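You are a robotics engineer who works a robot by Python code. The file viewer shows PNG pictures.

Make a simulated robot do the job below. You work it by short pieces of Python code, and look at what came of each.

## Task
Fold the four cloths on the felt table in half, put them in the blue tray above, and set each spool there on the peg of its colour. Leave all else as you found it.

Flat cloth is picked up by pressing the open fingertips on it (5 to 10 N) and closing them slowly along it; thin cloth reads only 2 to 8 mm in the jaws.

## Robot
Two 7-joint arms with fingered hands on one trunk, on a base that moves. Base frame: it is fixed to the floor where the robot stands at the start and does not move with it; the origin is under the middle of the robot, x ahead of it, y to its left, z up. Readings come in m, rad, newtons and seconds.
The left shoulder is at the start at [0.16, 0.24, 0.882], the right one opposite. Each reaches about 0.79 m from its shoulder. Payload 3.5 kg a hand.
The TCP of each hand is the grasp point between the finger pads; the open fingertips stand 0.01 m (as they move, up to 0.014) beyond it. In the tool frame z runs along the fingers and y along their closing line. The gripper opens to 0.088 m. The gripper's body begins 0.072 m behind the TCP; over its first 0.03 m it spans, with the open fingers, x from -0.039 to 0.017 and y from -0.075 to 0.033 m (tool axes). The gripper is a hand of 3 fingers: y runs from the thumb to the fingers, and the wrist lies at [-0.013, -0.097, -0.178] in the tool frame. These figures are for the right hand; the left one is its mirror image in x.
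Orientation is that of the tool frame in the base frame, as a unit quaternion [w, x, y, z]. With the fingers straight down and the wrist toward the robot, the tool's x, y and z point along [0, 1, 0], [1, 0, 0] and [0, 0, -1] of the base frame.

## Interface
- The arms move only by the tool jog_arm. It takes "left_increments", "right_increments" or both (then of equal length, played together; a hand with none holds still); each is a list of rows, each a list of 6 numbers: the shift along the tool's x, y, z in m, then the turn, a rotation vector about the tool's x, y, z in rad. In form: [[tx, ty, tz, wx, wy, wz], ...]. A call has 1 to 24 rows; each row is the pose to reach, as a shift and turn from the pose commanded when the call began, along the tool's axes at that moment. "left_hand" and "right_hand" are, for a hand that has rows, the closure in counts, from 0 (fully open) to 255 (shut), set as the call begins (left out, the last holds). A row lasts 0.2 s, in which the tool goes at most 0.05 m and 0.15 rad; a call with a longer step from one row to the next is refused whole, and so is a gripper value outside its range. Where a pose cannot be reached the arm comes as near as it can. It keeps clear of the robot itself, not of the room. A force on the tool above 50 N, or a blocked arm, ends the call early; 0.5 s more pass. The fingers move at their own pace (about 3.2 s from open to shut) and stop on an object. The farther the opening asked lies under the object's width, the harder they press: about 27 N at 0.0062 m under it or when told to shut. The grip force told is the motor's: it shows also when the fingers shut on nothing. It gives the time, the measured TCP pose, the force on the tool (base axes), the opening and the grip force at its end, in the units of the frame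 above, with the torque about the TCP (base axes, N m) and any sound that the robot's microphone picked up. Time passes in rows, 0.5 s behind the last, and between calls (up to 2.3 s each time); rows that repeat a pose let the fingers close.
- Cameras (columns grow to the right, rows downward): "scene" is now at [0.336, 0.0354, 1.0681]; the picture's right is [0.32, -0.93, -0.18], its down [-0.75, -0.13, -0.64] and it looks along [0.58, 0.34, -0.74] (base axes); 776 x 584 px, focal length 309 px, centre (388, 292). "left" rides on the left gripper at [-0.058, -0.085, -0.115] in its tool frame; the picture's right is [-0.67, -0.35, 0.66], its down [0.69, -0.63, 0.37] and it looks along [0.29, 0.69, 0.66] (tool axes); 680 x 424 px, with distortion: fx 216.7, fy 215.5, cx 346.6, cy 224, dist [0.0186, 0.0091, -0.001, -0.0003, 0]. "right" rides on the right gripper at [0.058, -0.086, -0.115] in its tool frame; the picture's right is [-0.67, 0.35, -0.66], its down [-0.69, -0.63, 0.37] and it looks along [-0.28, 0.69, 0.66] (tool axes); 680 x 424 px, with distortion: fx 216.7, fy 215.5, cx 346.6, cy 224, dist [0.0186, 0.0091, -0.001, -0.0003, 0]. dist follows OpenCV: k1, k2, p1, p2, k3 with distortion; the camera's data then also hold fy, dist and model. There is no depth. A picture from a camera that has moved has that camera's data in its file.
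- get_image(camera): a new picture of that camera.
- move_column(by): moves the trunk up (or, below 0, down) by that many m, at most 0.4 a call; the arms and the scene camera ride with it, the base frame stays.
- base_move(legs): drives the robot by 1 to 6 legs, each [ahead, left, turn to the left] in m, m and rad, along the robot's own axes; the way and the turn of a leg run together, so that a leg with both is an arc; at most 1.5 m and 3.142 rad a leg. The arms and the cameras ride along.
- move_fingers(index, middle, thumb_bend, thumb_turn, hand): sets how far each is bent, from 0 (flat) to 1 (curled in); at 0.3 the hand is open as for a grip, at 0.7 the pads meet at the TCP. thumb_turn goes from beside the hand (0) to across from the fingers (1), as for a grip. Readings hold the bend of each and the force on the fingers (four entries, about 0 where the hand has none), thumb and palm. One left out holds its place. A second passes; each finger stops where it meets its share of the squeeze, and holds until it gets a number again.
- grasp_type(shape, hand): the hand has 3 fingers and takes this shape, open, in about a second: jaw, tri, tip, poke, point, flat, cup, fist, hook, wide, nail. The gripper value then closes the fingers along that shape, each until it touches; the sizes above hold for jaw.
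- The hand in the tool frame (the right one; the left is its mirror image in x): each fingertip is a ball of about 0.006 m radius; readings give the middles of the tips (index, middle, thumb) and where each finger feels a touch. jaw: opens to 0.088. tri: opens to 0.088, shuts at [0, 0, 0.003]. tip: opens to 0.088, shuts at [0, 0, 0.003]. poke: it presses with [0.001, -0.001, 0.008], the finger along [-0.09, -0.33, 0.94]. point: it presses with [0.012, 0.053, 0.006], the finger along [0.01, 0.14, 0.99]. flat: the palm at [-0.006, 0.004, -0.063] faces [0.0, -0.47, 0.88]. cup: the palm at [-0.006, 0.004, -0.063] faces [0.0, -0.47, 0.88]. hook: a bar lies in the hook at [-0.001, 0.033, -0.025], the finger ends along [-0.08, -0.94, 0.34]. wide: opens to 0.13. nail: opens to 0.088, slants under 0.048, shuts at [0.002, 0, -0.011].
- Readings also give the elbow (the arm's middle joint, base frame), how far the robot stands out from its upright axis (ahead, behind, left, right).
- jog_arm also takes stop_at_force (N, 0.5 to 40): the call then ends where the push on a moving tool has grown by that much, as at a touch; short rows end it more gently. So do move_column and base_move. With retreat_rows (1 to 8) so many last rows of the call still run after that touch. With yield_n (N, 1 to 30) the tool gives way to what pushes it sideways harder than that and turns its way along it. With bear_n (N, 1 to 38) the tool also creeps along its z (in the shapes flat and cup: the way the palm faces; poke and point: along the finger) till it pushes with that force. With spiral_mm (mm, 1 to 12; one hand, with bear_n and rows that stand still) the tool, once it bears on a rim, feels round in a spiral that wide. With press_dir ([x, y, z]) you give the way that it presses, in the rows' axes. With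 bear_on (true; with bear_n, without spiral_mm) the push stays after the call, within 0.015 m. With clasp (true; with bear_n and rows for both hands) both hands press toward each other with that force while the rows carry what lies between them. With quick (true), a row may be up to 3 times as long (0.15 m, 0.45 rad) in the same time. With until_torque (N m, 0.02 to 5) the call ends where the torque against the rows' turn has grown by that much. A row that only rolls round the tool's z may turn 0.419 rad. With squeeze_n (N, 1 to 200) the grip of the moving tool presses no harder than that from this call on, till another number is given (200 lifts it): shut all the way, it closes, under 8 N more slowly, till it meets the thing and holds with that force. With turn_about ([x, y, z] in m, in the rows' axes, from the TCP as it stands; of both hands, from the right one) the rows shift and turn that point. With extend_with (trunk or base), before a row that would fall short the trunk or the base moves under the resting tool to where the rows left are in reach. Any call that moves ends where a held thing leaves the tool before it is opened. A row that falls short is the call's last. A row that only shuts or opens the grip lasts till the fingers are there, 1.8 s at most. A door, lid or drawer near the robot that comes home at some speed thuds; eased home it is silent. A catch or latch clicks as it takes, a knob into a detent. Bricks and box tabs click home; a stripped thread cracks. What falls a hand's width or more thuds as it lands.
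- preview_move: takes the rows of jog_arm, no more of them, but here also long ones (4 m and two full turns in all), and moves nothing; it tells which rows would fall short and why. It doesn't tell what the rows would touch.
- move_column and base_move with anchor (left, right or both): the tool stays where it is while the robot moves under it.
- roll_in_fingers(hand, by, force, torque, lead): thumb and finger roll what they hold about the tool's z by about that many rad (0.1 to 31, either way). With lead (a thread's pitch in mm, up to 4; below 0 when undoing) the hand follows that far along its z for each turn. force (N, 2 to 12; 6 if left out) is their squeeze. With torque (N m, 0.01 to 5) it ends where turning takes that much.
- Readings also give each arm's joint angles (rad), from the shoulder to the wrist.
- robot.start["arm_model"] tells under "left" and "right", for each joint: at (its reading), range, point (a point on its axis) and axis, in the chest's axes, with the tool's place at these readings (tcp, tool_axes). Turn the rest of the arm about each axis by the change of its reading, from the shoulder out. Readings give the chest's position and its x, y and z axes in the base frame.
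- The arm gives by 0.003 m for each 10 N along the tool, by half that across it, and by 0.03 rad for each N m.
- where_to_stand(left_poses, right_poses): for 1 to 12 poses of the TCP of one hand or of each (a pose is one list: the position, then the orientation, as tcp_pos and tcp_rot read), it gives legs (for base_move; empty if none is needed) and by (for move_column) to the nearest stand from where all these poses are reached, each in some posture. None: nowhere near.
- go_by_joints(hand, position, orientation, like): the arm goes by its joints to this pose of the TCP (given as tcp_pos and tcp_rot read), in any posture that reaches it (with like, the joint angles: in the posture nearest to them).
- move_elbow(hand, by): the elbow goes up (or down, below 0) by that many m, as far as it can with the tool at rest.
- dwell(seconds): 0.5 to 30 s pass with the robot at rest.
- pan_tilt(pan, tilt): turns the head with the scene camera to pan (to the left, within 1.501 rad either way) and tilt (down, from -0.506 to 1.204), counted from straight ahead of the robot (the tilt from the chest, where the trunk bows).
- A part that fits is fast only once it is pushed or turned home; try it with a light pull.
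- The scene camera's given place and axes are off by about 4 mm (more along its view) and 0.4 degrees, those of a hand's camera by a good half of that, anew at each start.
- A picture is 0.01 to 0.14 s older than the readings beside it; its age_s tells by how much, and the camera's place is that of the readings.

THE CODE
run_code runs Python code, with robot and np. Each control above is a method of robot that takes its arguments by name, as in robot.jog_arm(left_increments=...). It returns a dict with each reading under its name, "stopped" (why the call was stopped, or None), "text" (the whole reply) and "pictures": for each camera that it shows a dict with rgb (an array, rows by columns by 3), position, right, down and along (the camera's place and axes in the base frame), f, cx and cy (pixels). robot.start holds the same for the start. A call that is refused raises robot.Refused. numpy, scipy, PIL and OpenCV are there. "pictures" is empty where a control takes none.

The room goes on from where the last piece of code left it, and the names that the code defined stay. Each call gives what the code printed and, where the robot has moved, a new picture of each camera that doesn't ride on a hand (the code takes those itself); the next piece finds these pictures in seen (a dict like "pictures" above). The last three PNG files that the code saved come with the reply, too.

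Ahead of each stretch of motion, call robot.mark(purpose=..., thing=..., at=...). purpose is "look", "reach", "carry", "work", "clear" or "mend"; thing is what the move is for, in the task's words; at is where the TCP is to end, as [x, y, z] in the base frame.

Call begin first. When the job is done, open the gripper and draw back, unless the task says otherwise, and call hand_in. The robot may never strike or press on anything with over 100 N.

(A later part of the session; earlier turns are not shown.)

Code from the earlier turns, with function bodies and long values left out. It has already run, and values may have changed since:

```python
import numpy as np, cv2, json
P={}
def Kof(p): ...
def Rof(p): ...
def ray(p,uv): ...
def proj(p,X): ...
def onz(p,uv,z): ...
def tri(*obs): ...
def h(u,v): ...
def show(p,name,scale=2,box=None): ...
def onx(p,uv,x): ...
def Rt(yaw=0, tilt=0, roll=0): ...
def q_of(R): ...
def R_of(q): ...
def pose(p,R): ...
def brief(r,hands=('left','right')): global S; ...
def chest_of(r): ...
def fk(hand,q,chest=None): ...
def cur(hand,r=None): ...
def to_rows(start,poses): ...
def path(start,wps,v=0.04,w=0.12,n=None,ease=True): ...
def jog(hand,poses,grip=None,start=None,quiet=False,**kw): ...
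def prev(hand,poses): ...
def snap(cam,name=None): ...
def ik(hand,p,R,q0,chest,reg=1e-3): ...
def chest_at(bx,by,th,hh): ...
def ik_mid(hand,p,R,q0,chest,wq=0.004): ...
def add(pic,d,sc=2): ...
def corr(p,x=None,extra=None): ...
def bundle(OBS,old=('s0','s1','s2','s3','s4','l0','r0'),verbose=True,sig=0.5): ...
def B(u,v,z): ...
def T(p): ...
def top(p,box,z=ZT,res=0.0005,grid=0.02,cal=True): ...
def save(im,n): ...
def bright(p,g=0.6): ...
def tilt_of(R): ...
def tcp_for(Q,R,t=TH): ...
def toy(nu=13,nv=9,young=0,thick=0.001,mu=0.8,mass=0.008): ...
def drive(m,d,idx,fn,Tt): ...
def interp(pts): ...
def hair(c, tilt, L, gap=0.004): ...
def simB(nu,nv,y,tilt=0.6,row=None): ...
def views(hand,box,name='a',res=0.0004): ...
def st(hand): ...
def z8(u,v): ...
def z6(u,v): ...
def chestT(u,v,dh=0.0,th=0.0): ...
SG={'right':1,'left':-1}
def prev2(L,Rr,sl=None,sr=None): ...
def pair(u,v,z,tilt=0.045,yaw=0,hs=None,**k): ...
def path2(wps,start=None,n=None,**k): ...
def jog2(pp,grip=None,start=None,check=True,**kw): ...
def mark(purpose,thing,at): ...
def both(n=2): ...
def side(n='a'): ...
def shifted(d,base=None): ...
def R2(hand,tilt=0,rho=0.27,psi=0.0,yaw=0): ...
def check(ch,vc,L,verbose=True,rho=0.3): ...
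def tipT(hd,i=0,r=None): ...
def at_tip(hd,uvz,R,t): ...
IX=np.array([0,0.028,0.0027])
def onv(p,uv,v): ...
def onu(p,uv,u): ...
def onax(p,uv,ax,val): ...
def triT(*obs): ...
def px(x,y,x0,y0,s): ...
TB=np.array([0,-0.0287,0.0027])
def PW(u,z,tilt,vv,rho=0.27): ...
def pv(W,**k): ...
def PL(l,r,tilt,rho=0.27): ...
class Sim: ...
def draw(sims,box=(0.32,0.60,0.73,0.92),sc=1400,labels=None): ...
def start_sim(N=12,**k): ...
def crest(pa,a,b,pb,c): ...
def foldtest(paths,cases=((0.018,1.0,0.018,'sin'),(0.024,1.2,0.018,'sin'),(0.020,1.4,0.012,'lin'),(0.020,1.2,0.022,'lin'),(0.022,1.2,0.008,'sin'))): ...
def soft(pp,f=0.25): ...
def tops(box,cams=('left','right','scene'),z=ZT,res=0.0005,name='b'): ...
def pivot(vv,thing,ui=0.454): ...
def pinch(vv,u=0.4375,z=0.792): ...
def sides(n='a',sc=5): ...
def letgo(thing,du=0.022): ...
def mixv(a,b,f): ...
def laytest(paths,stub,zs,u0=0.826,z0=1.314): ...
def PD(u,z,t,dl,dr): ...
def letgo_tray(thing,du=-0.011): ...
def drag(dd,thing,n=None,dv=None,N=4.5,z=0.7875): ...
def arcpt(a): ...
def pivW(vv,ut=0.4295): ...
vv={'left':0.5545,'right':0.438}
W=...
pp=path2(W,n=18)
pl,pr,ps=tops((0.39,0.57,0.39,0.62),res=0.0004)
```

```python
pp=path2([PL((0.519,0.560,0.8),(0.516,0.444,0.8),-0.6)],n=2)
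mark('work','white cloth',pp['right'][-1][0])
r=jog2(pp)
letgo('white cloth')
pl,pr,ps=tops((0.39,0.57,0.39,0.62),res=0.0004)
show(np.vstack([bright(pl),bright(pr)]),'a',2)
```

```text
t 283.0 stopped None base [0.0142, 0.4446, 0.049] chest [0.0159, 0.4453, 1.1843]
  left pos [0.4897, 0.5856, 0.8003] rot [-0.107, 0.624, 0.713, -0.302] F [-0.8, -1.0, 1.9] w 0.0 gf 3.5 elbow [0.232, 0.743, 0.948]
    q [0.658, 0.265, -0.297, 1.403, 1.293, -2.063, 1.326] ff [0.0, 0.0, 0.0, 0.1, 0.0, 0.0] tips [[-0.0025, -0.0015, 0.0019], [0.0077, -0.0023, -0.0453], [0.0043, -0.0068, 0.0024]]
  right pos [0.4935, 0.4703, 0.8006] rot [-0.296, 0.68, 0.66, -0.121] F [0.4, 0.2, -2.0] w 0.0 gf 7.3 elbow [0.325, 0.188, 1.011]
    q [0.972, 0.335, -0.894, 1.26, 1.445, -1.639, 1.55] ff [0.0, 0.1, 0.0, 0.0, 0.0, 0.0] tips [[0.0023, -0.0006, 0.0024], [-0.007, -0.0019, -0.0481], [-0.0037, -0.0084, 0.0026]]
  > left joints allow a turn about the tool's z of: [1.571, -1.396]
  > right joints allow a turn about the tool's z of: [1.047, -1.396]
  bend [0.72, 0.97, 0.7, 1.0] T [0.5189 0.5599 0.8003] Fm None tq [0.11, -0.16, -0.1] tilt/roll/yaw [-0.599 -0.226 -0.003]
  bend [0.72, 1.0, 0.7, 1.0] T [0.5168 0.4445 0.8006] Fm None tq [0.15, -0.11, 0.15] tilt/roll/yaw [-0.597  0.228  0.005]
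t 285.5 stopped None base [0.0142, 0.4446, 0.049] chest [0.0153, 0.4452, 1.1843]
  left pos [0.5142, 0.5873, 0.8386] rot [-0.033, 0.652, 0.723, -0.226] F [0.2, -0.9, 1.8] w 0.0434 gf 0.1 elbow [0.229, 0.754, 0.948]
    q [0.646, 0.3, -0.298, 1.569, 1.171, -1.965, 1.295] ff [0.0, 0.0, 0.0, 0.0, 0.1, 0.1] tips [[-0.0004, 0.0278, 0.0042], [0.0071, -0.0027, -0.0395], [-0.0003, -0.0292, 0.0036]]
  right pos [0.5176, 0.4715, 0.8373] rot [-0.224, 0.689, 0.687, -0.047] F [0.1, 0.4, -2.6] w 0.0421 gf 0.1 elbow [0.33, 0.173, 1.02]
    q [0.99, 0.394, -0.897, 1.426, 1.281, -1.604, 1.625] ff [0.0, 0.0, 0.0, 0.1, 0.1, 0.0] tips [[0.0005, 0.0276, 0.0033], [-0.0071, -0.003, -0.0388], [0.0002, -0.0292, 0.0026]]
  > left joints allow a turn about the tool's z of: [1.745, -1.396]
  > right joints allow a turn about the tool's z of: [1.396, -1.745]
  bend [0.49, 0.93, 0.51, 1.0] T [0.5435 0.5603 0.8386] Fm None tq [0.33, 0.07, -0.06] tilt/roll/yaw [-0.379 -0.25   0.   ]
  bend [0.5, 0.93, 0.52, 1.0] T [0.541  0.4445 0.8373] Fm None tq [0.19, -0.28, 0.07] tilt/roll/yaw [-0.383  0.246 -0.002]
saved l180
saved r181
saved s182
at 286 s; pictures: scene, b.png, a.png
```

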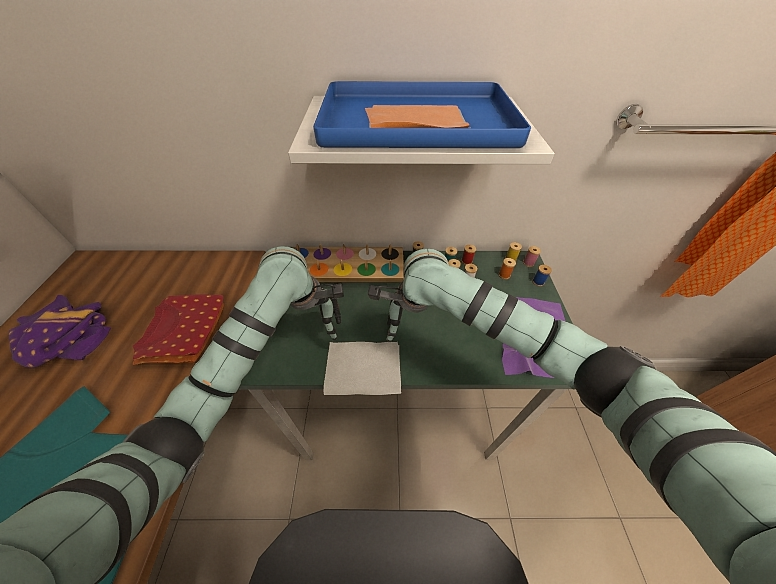

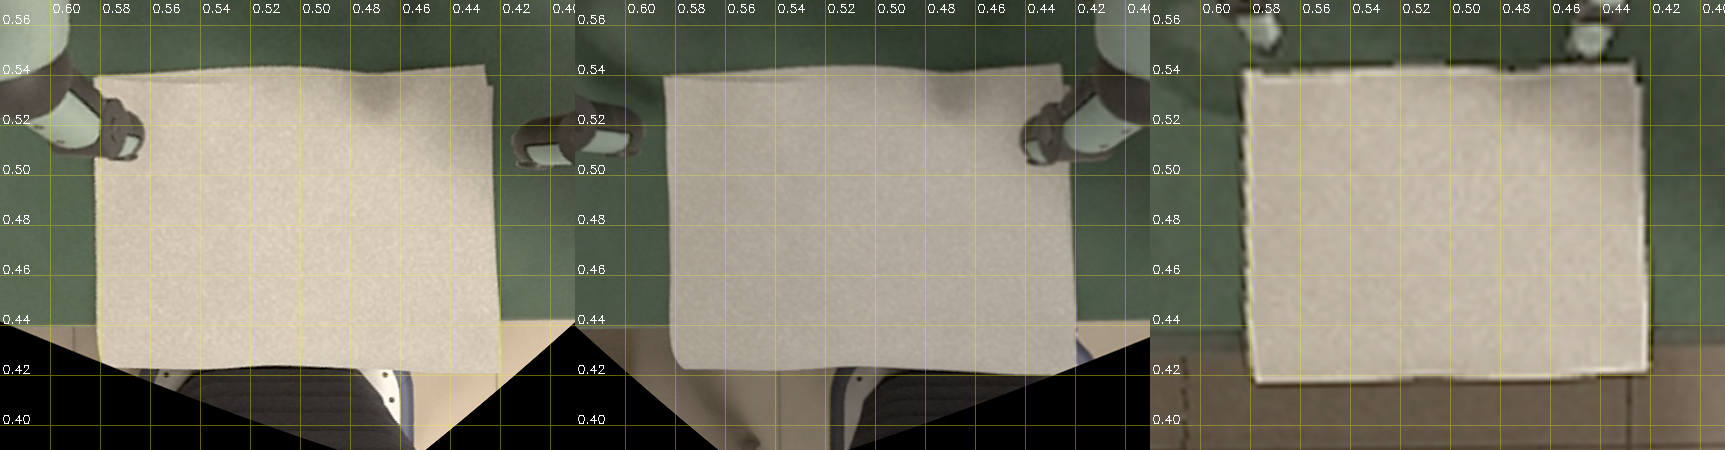

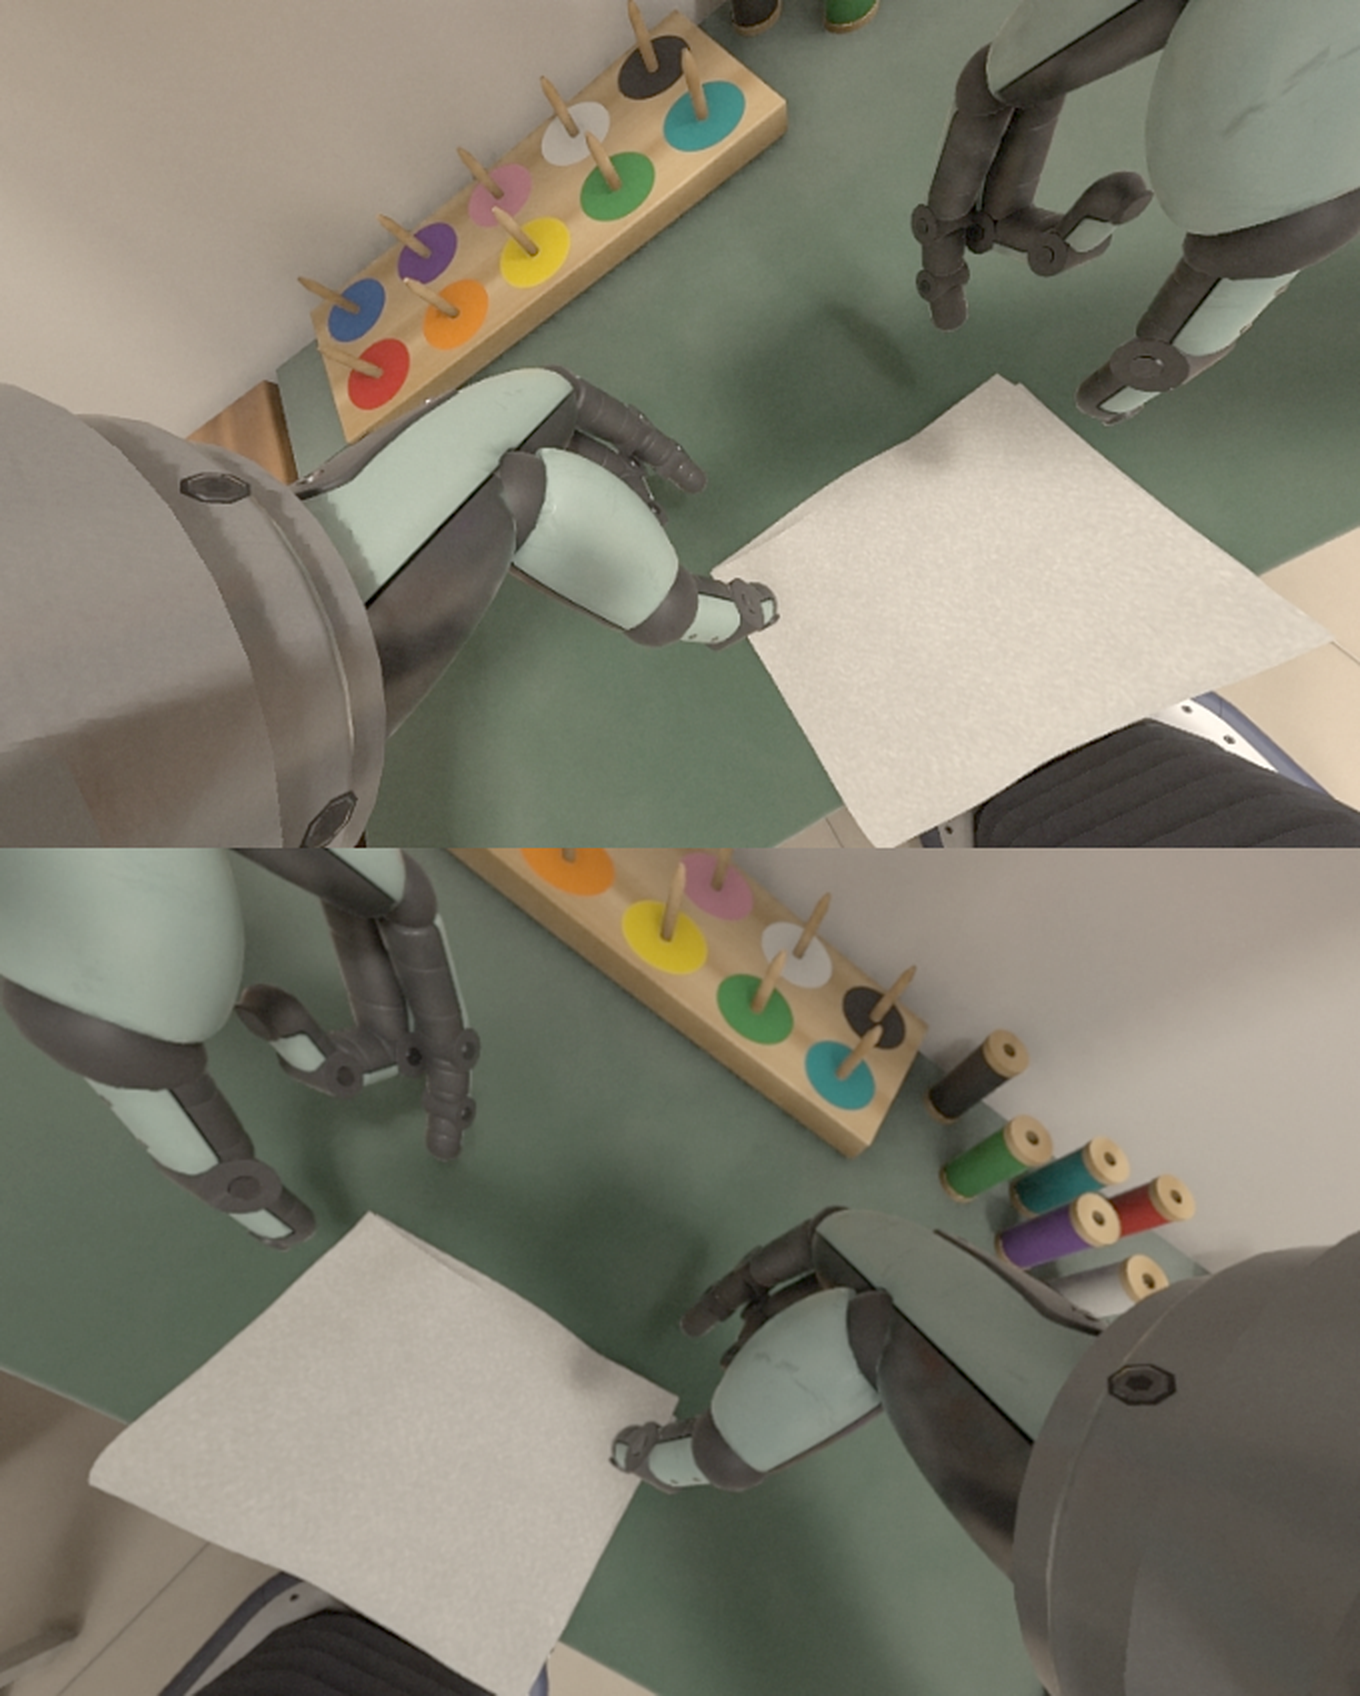

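```python
vv={'left':0.560,'right':0.440}
def underW(vv,ut=0.4295):
    return [{hd:at_tip(hd,(0.475,vv[hd],0.820),R2(hd,0.15),IX) for hd in SG},
       {hd:at_tip(hd,(0.452,vv[hd],0.800),R2(hd,0.6),IX) for hd in SG},
       {hd:at_tip(hd,(0.454,vv[hd],0.7965),R2(hd,1.0),IX) for hd in SG},
       {hd:at_tip(hd,(ut,vv[hd],0.749),R2(hd,1.1),TB) for hd in SG}]
W=underW(vv)
pp=path2(W,w=0.115)
for p,R in pp['left']: print(np.round(T(p+R@IX),3),np.round(T(p+R@TB),3),round(tilt_of(R)[0],2))
mark('reach','white cloth',B(0.435,vv['right'],0.794))
r=jog2(pp)
for hd in SG: print(hd,tipT(hd,0),tipT(hd,2))
pl,pr=sides('a')
```

```text
[0.552 0.56  0.826] [0.498 0.56  0.843] -0.31
[0.533 0.56  0.826] [0.478 0.56  0.839] -0.23
[0.515 0.56  0.825] [0.458 0.56  0.833] -0.14
[0.497 0.56  0.824] [0.44  0.56  0.826] -0.04
[0.482 0.56  0.822] [0.426 0.56  0.818] 0.07
[0.473 0.56  0.819] [0.417 0.56  0.809] 0.18
[0.465 0.56  0.814] [0.411 0.56  0.797] 0.3
[0.458 0.56  0.807] [0.406 0.56  0.784] 0.42
[0.453 0.56  0.802] [0.405 0.56  0.773] 0.54
[0.452 0.56  0.799] [0.406 0.56  0.765] 0.65
[0.452 0.56  0.797] [0.41  0.56  0.758] 0.76
[0.453 0.56  0.796] [0.416 0.56  0.753] 0.86
[0.454 0.56  0.796] [0.421 0.56  0.75 ] 0.95
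[0.454 0.56  0.797] [0.425 0.56  0.749] 1.03
[0.455 0.56  0.8  ] [0.43  0.56  0.749] 1.1
t 289.5 stopped None base [0.0141, 0.4446, 0.049] chest [0.0136, 0.4454, 1.1843]
  left pos [0.412, 0.5818, 0.7756] rot [0.44, 0.632, 0.565, 0.297] F [-1.6, -1.5, -1.1] w 0.043 gf 0.0 elbow [0.026, 0.801, 0.902]
    q [0.007, 0.463, -0.84, 1.585, -1.785, -0.963, 2.731] ff [0.0, 0.1, 0.0, 0.1, 0.0, 0.0] tips [[-0.0004, 0.0278, 0.0042], [0.0071, -0.0027, -0.0395], [-0.0003, -0.0292, 0.0036]]
  right pos [0.4176, 0.4606, 0.7759] rot [0.274, 0.531, 0.661, 0.454] F [1.1, 1.6, -0.4] w 0.0421 gf 0.0 elbow [0.194, 0.145, 0.913]
    q [0.489, 0.361, -1.489, 1.443, -0.981, -1.607, 2.683] ff [0.0, 0.0, 0.1, 0.0, 0.0, 0.0] tips [[0.0005, 0.0276, 0.0033], [-0.0071, -0.003, -0.0388], [0.0003, -0.028, 0.0031]]
  > left joints allow a turn about the tool's z of: [2.618, -1.222]
  > right joints allow a turn about the tool's z of: [0.698, -2.967]
  bend [0.5, 0.93, 0.51, 1.0] T [0.4411 0.56   0.7756] Fm None tq [0.06, -0.2, 0.33] tilt/roll/yaw [ 1.1   -0.122  0.005]
  bend [0.5, 0.93, 0.52, 1.0] T [0.4405 0.4387 0.7759] Fm None tq [0.19, -0.19, 0.01] tilt/roll/yaw [1.1   0.12  0.002]
right [0.4558 0.4401 0.7991] [0.4304 0.4398 0.7496]
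left [0.4572 0.5586 0.7986] [0.4309 0.5587 0.748 ]
saved l183
saved r184
at 289 s; pictures: scene, a.png
```

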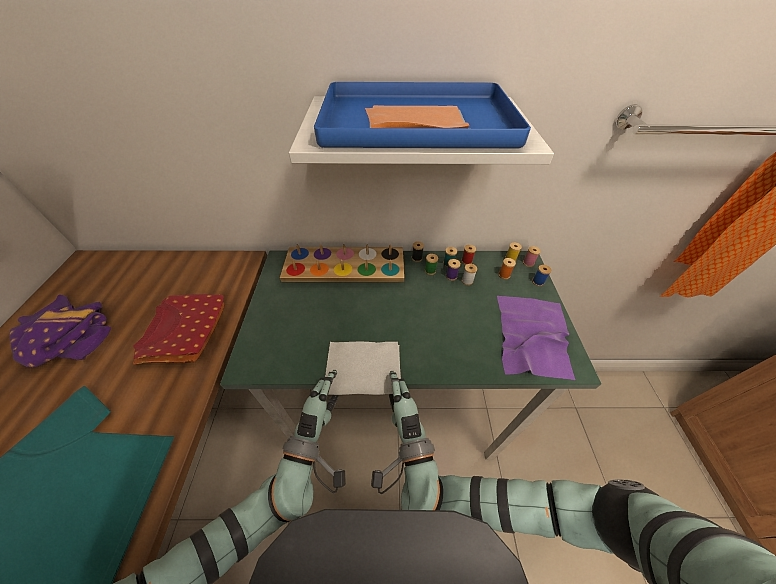

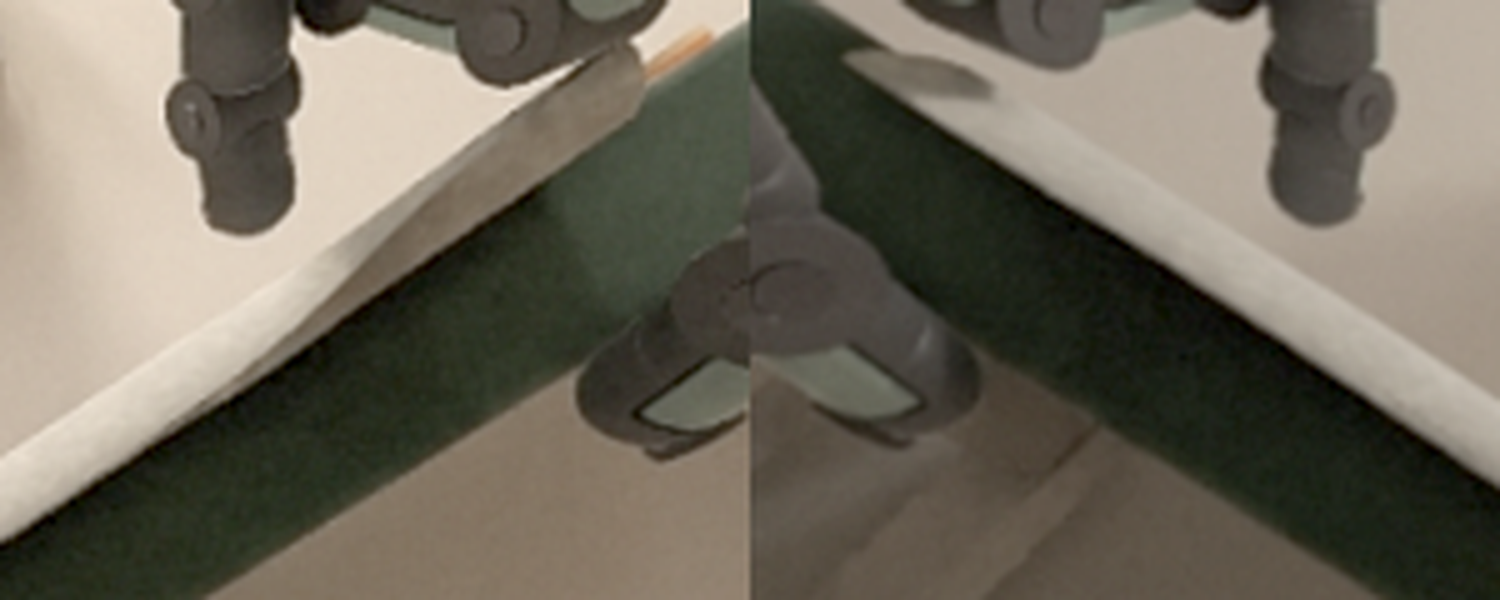

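```python
pp=path2([PW(0.4352,0.7945,1.1,vv)],n=3)
for hd in SG: pp[hd]+=[pp[hd][-1]]*10
r=jog2(pp,grip=255,squeeze_n=7)
for hd in SG: print(hd,tipT(hd,0),tipT(hd,2))
pl,pr=sides('a')
```

```text
t 292.5 stopped None base [0.0142, 0.4446, 0.049] chest [0.0135, 0.4454, 1.1839]
  left pos [0.4054, 0.5815, 0.7941] rot [0.44, 0.635, 0.563, 0.294] F [-2.8, -2.8, -0.4] w 0.0 gf 7.2 elbow [0.017, 0.81, 0.905]
    q [-0.024, 0.492, -0.827, 1.688, -1.758, -0.916, 2.653] ff [0.1, 0.0, 0.0, 0.0, 0.1, 0.0] tips [[-0.0013, 0.0035, 0.0043], [0.0065, -0.0026, -0.0465], [0.0002, -0.0076, 0.0035]]
  right pos [0.4122, 0.4616, 0.7948] rot [0.274, 0.532, 0.661, 0.453] F [3.0, 3.7, -0.1] w 0.0 gf 7.2 elbow [0.199, 0.137, 0.916]
    q [0.503, 0.394, -1.499, 1.546, -0.939, -1.628, 2.62] ff [0.0, 0.1, 0.0, 0.0, 0.0, 0.0] tips [[0.0015, 0.0065, 0.0043], [-0.0073, -0.003, -0.0447], [0.0002, -0.0035, 0.0029]]
  > left joints allow a turn about the tool's z of: [2.618, -1.222]
  > right joints allow a turn about the tool's z of: [0.873, -2.793]
  bend [0.68, 0.99, 0.7, 1.0] T [0.4345 0.5601 0.7941] Fm [-2.97, -2.8, -0.08] tq [0.19, -0.09, 0.41] tilt/roll/yaw [ 1.097 -0.122 -0.005]
  bend [0.66, 0.96, 0.7, 1.0] T [0.4352 0.44   0.7948] Fm [3.01, 3.66, -0.22] tq [0.32, -0.3, -0.15] tilt/roll/yaw [1.098 0.12  0.001]
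right [0.4415 0.4426 0.7989] [0.436  0.4409 0.7904]
left [0.4395 0.5576 0.7955] [0.4341 0.5593 0.7858]
saved l185
saved r186
at 293 s; pictures: scene, a.png
```

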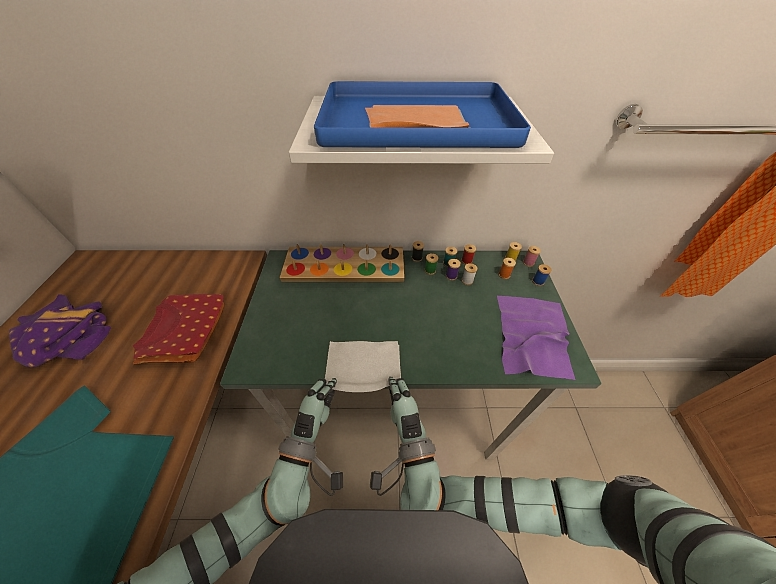

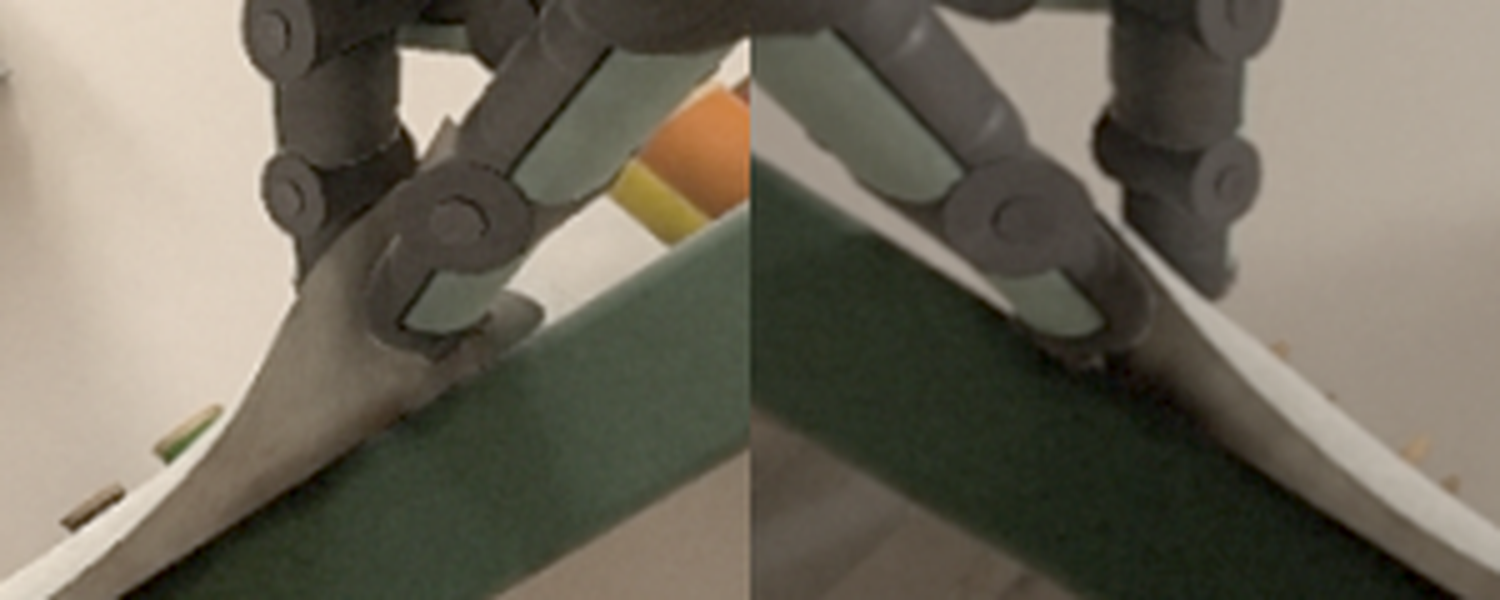

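```python
def carry(thing,vt,zend=1.315):
    v0={hd:T(cur(hd)[0])[1] for hd in SG}
    W=[PW(0.445,0.85,0.88,v0),PW(0.49,0.99,0.62,mixv(v0,vt,0.4)),PW(0.515,1.15,0.6,mixv(v0,vt,0.8)),PW(0.56,1.325,0.7,vt),PW(0.68,1.36,0.8,vt),PW(0.79,1.338,0.85,vt),PW(0.826,zend,0.85,vt)]
    pp=path2(W,n=24)
    print(max(round(float(np.linalg.norm(b[0]-a[0])),3) for a,b in zip(pp['left'][:-1],pp['left'][1:])))
    mark('carry',thing,B(0.71,vt['right'],1.215))
    return jog2(pp)
vt={'left':0.4645,'right':0.3445}
r=carry('white cloth',vt,1.318)
pl,pr=both()
```

```text
0.049
t 299.1 stopped None base [0.0142, 0.4446, 0.049] chest [0.0168, 0.4449, 1.1851]
  left pos [0.8003, 0.5078, 1.3185] rot [0.37, 0.66, 0.617, 0.213] F [-1.7, -2.6, -0.8] w 0.0 gf 7.0 elbow [0.36, 0.659, 1.241]
    q [1.742, 0.291, -0.468, 0.627, 0.51, -0.728, 0.871] ff [0.0, 0.1, 0.0, 0.0, 0.0, 0.0] tips [[-0.0012, 0.0026, 0.0033], [0.0072, -0.0027, -0.0485], [0.0002, -0.0076, 0.0035]]
  right pos [0.807, 0.3868, 1.3181] rot [0.193, 0.582, 0.692, 0.381] F [-0.4, 2.2, -0.5] w 0.0 gf 7.2 elbow [0.387, 0.207, 1.223]
    q [1.632, 0.468, -0.469, 0.813, 0.689, -0.768, 0.771] ff [0.1, 0.0, 0.1, 0.0, 0.1, 0.0] tips [[0.0006, 0.0077, 0.003], [-0.0074, -0.0015, -0.0488], [0.0002, -0.0035, 0.0029]]
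  > left joints allow a turn about the tool's z of: [0.175, -0.524]
  > right joints allow a turn about the tool's z of: [0.873, -0.175]
  bend [0.69, 1.0, 0.7, 1.0] T [0.8251 0.4663 1.3185] Fm None tq [0.21, -0.16, 0.46] tilt/roll/yaw [ 0.852 -0.177  0.005]
  bend [0.65, 1.0, 0.32, 1.0] T [0.8257 0.3452 1.3181] Fm None tq [0.25, -0.22, -0.11] tilt/roll/yaw [ 0.851  0.177 -0.002]
saved l187
saved r188
at 299 s; pictures: scene, a.png
```

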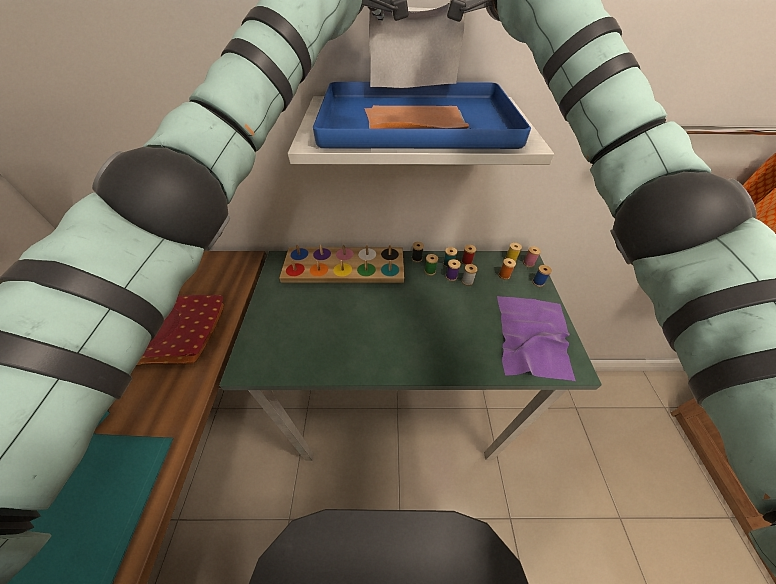

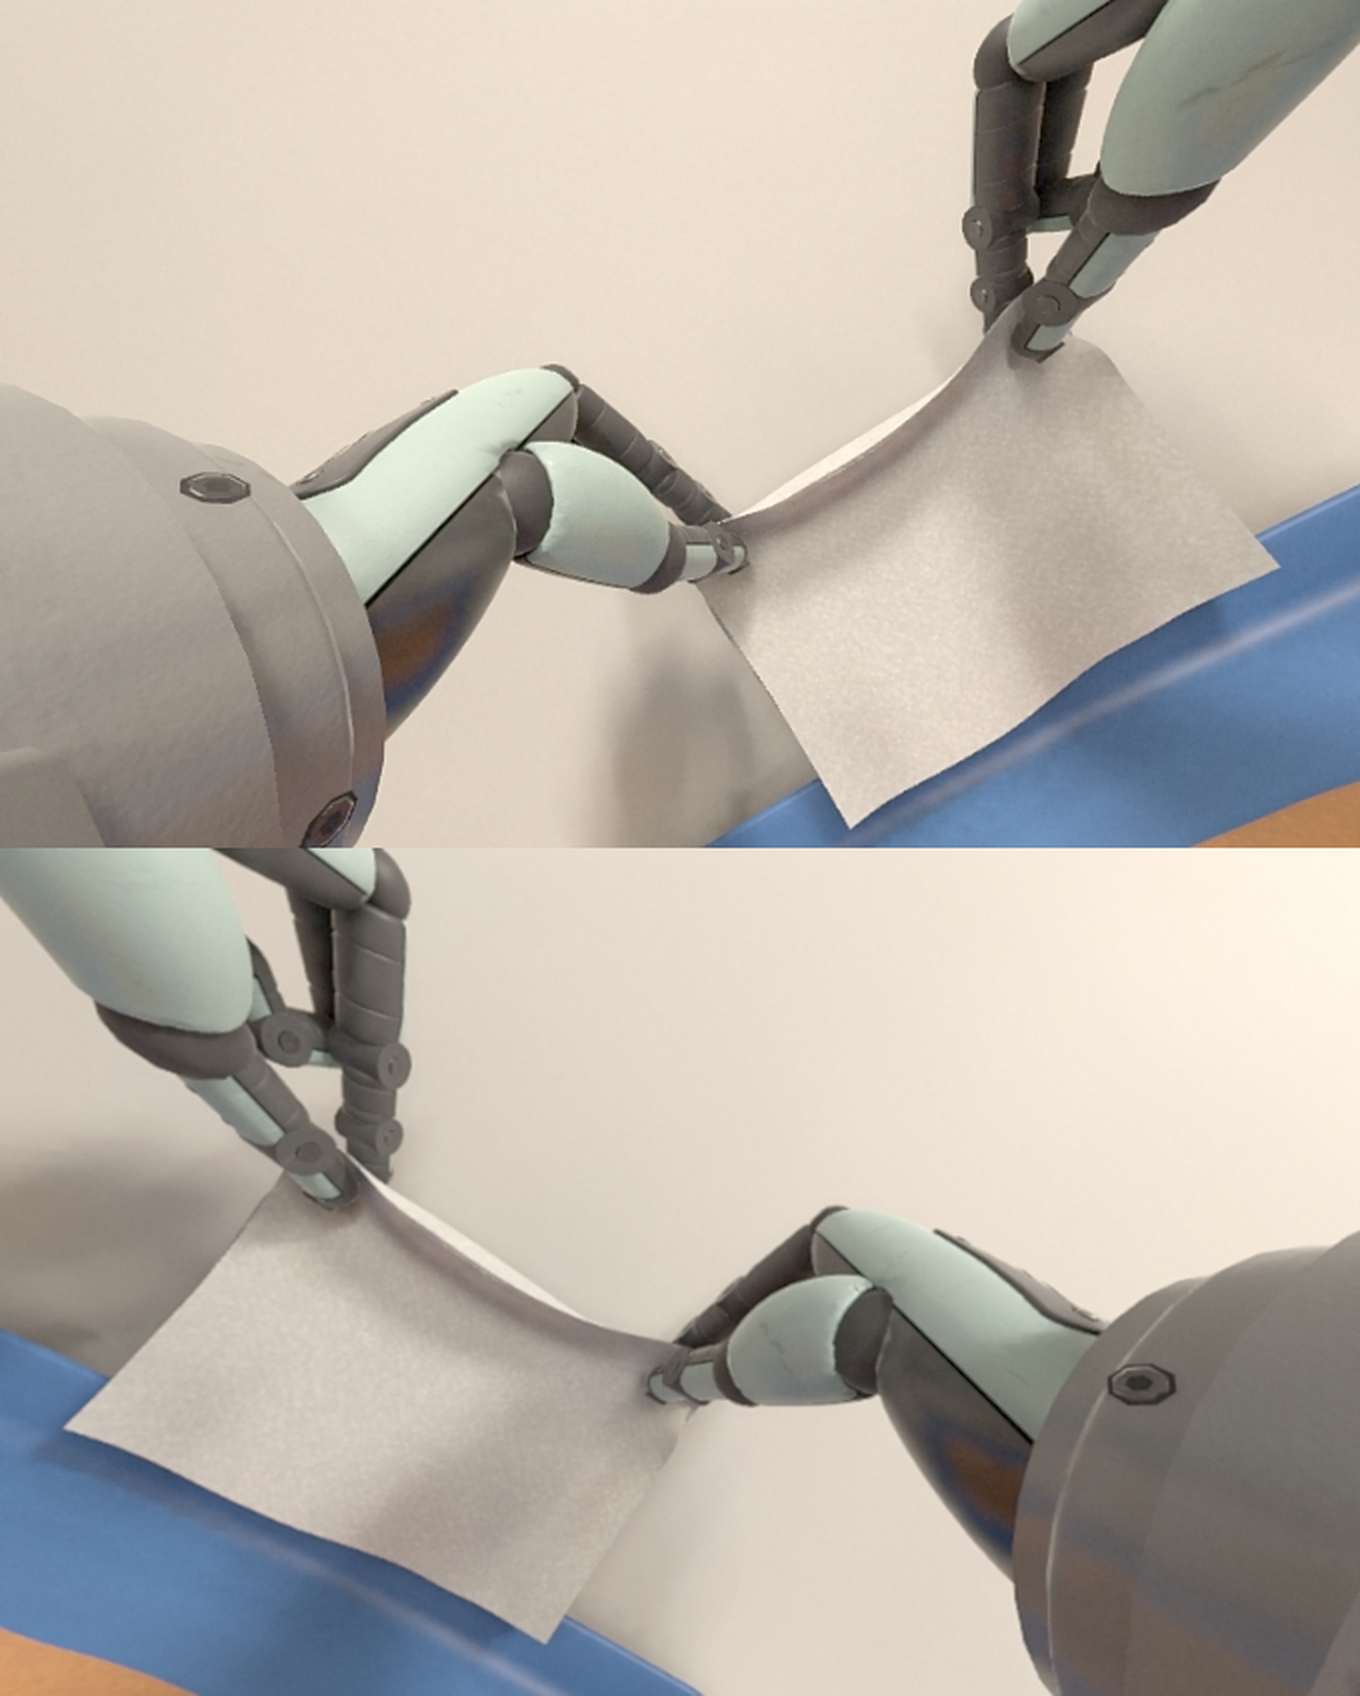

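```python
print(triT((pl,h(851,829)),(pr,h(64,1427-848))),triT((pl,h(1280,567)),(pr,h(546,1644-848))))
a,b=P['l157'],P['r158']
print('orange corner',triT((a,h(679,497)),(b,h(480,1184-848))))
print('fold L',onax(b,h(357,1262-848),1,0.483),'fold R',onax(a,h(1024,409),1,0.325))
laytest([[(0.826,1.291,0.5),(0.800,1.279,0.45),(0.771,1.256,0.4),(0.742,1.232,0.3),(0.716,1.215,0.3)],
         [(0.824,1.295,0.5),(0.798,1.283,0.45),(0.769,1.260,0.4),(0.740,1.235,0.3),(0.714,1.215,0.3)]],0.016,[(0.685,0.803,1.194)],u0=0.832,z0=1.318)
```

```text
(array([0.8314, 0.4863, 1.2055]), [array([-1.3, -2.8]), array([-4. ,  2.2])]) (array([0.8372, 0.3259, 1.21  ]), [array([-0.9, -0.6]), array([-0.3,  0.7])])
orange corner (array([0.7798, 0.4914, 1.1907]), [array([-0.2, -0.3]), array([-0.3,  0.3])])
fold L [0.6842 0.483  1.1872] fold R [0.687  0.325  1.1966]
at 299 s; pictures: b.png
```

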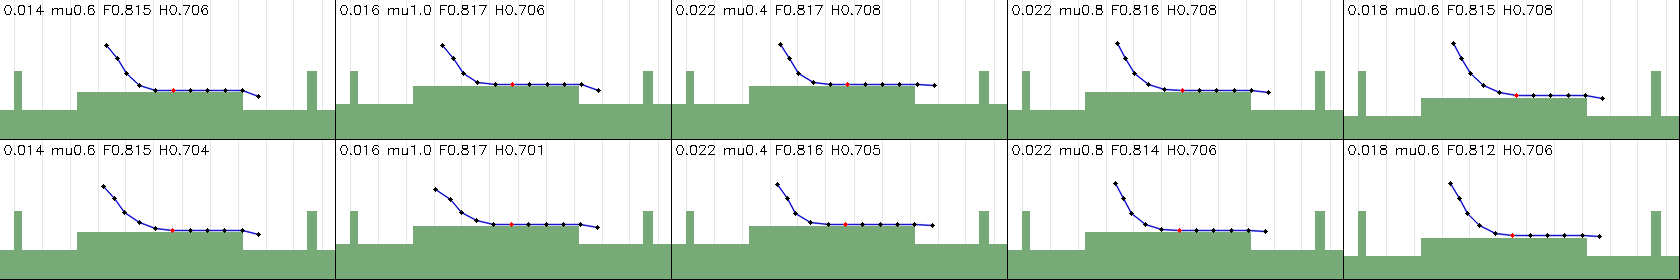

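```python
vt={'left':0.4645,'right':0.3440}
W=[PW(0.820,1.296,0.8,vt),PW(0.795,1.283,0.68,vt),PW(0.767,1.260,0.52,vt),PW(0.738,1.235,0.38,vt),PW(0.712,1.215,0.27,vt)]
pp=path2(W,n=12)
mark('carry','white cloth',W[-1]['right'][0])
r=jog2(pp)
pl,pr=tops((0.62,0.87,0.28,0.52),cams=('left','right'),z=1.193,res=0.0004)
show(np.vstack([bright(pl)[120:310,320:560],bright(pr)[120:310,140:380]]),'a',4)
```

```text
t 303.0 stopped None base [0.0142, 0.4446, 0.049] chest [0.0167, 0.4447, 1.1843]
  left pos [0.6867, 0.4997, 1.2155] rot [0.188, 0.689, 0.7, 0.007] F [0.3, -0.5, -0.2] w 0.0 gf 7.4 elbow [0.363, 0.688, 1.174]
    q [1.513, 0.307, -0.33, 1.175, 1.009, -1.742, 1.25] ff [0.0, 0.0, 0.1, 0.0, 0.1, 0.0] tips [[-0.0012, 0.0026, 0.0033], [0.0072, -0.0027, -0.0485], [0.0015, -0.009, 0.0035]]
  right pos [0.6928, 0.3787, 1.2148] rot [-0.006, 0.662, 0.725, 0.191] F [1.6, 1.7, 0.5] w 0.0 gf 7.3 elbow [0.383, 0.163, 1.175]
    q [1.445, 0.555, -0.405, 1.297, 1.216, -1.695, 1.223] ff [0.0, 0.1, 0.1, 0.1, 0.0, 0.0] tips [[0.0006, 0.0077, 0.003], [-0.0074, -0.0015, -0.0488], [0.0002, -0.0017, 0.0033]]
  > left joints allow a turn about the tool's z of: [1.222, -1.047]
  > right joints allow a turn about the tool's z of: [1.222, -1.396]
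  bend [0.69, 1.0, 0.7, 1.0] T [0.7113 0.464  1.2155] Fm None tq [0.16, -0.07, -0.04] tilt/roll/yaw [ 0.272 -0.256  0.002]
  bend [0.65, 1.0, 0.32, 1.0] T [0.7112 0.3429 1.2148] Fm None tq [0.04, 0.04, 0.07] tilt/roll/yaw [0.272 0.265 0.002]
saved l189
saved r190
at 303 s; pictures: scene, b.png, a.png
```

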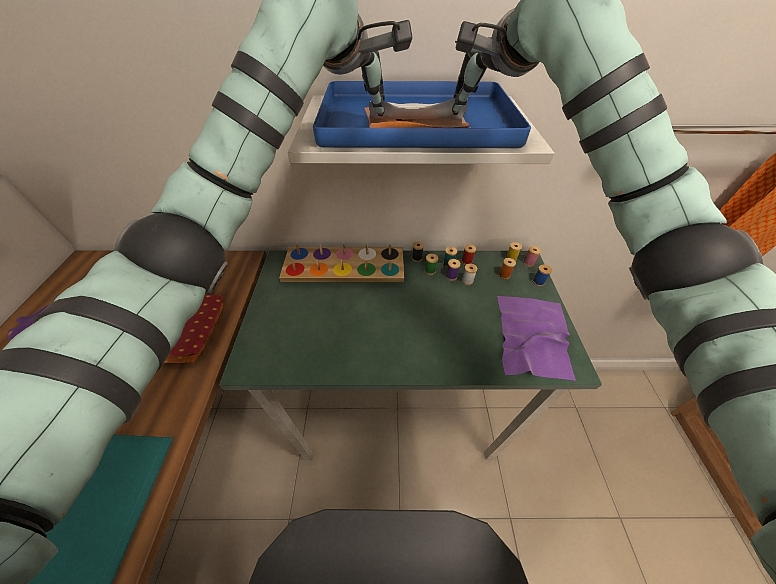

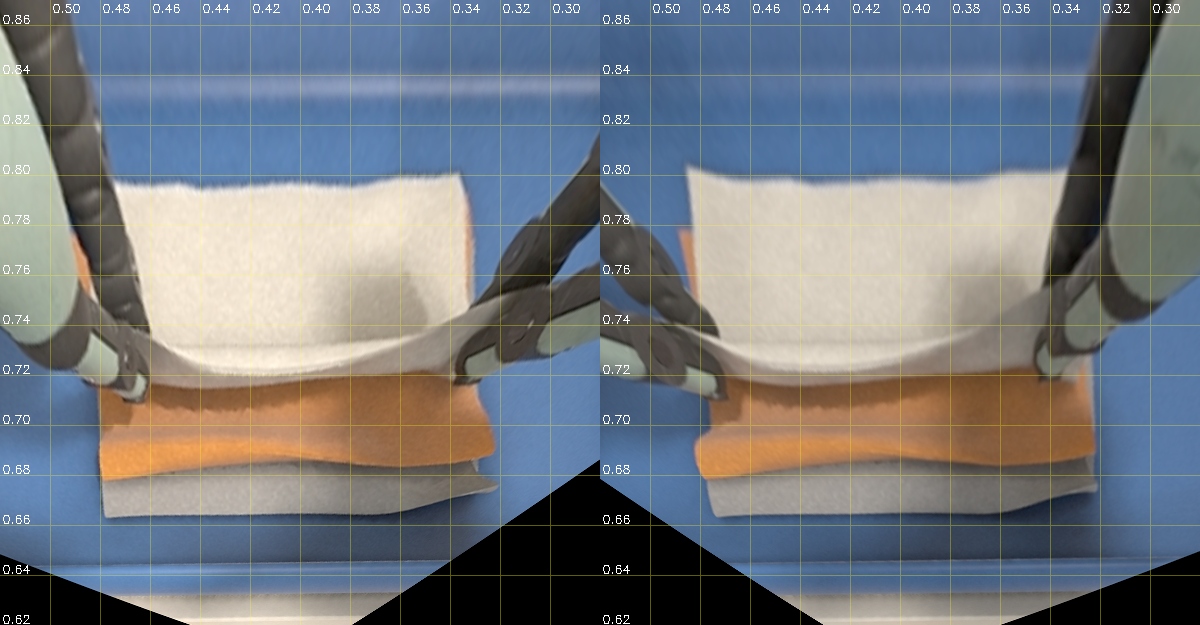

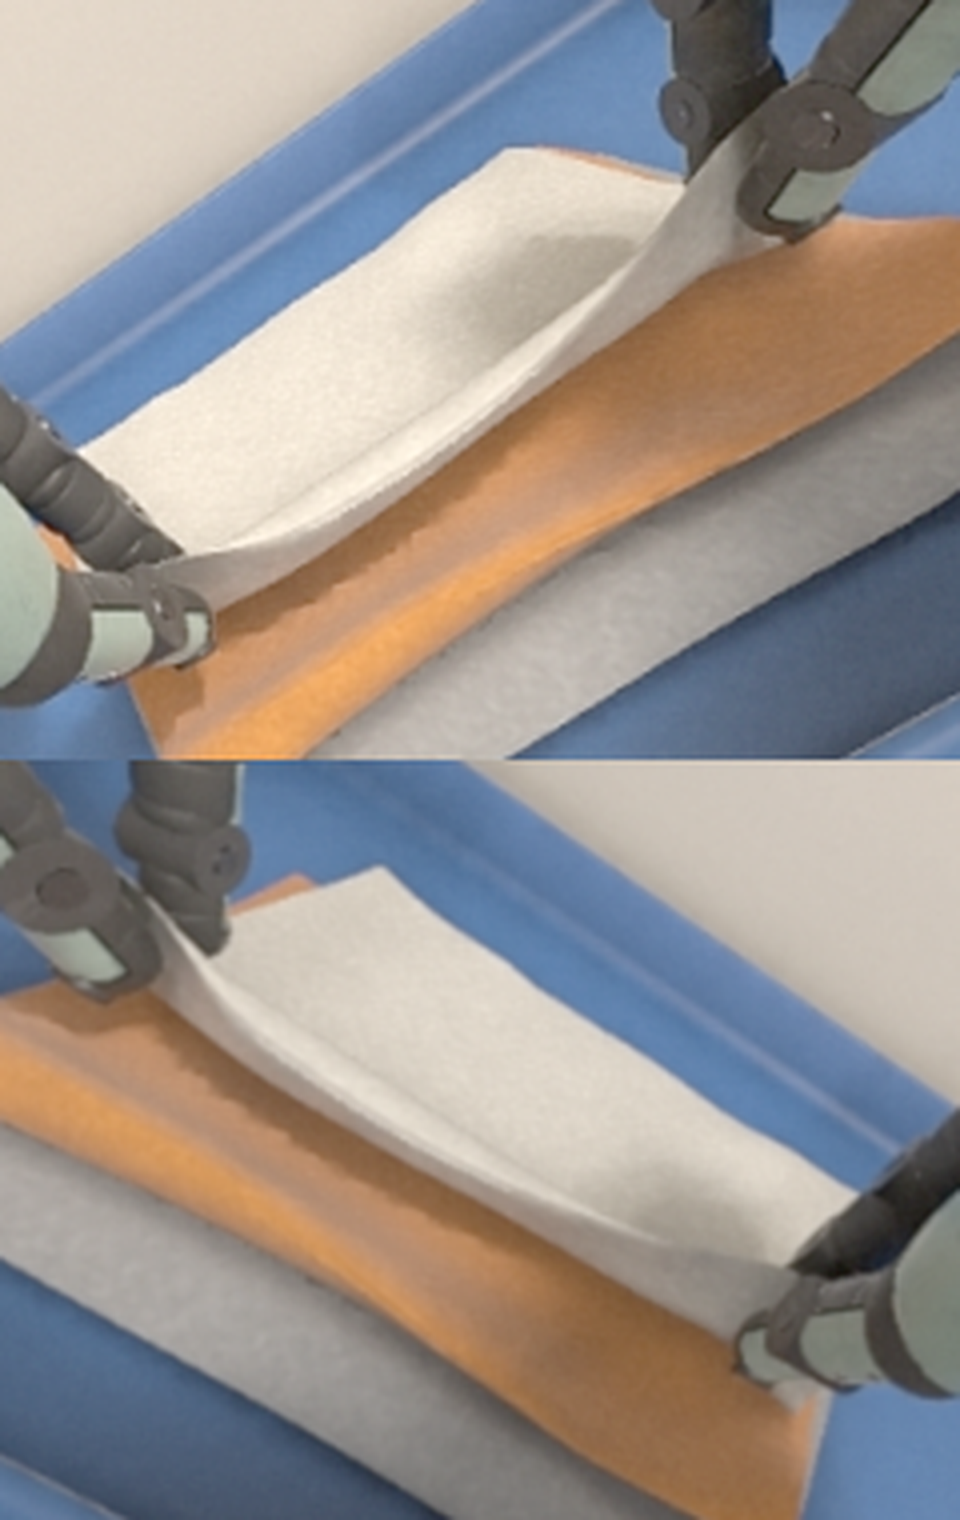

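```python
def letgo_tray(thing,du=-0.011,dz=0.007):
    c={hd:T(cur(hd)[0]) for hd in SG}
    f=lambda a,b,t: PL(c['left']+[a,0,b],c['right']+[a,0,b],t)
    W=[f(du,dz,0.15),f(du-0.006,dz+0.016,0.12),f(-0.052,0.058,0.2)]
    p1=path2(W[:1],n=5);p2=path2(W[1:],start=W[0],n=6)
    pp={hd:p1[hd]+p2[hd] for hd in SG}
    mark('clear',thing,W[-1]['right'][0])
    return jog2(pp,grip=130)
letgo_tray('white cloth')
pl,pr=tops((0.62,0.87,0.28,0.52),cams=('left','right'),z=1.196,res=0.0004)
show(np.vstack([bright(pl),bright(pr)]),'a',2)
ps=snap('scene');save(top(ps,(0.42,0.88,-0.04,0.42)),'c')
```

```text
t 306.7 stopped None base [0.0141, 0.4446, 0.049] chest [0.0164, 0.4447, 1.1843]
  left pos [0.6347, 0.4978, 1.2736] rot [0.164, 0.691, 0.703, -0.023] F [0.1, -0.9, 1.5] w 0.0433 gf 0.2 elbow [0.364, 0.681, 1.205]
    q [1.607, 0.305, -0.239, 1.26, 1.236, -2.11, 1.452] ff [0.0, 0.0, 0.0, 0.1, 0.0, 0.1] tips [[0.001, 0.028, 0.0044], [0.0066, -0.0031, -0.0396], [0.0001, -0.0289, 0.0023]]
  right pos [0.6418, 0.3769, 1.2731] rot [-0.028, 0.671, 0.724, 0.159] F [0.2, 2.7, -1.8] w 0.0428 gf 0.1 elbow [0.383, 0.162, 1.215]
    q [1.564, 0.599, -0.384, 1.363, 1.475, -2.021, 1.445] ff [0.0, 0.1, 0.0, 0.0, 0.1, 0.1] tips [[0.0, 0.0283, 0.0041], [-0.0068, -0.0036, -0.0399], [-0.0006, -0.0276, 0.0034]]
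  > left joints allow a turn about the tool's z of: [1.396, -1.047]
  > right joints allow a turn about the tool's z of: [1.396, -1.571]
  bend [0.5, 0.93, 0.5, 1.0] T [0.6593 0.4648 1.2736] Fm None tq [0.14, 0.11, 0.05] tilt/roll/yaw [ 0.196 -0.266 -0.007]
  bend [0.5, 0.93, 0.51, 1.0] T [0.6602 0.3437 1.2731] Fm None tq [-0.09, -0.33, -0.02] tilt/roll/yaw [ 0.194  0.257 -0.001]
saved l191
saved r192
saved s193
at 307 s; pictures: scene, b.png, a.png, c.png
```

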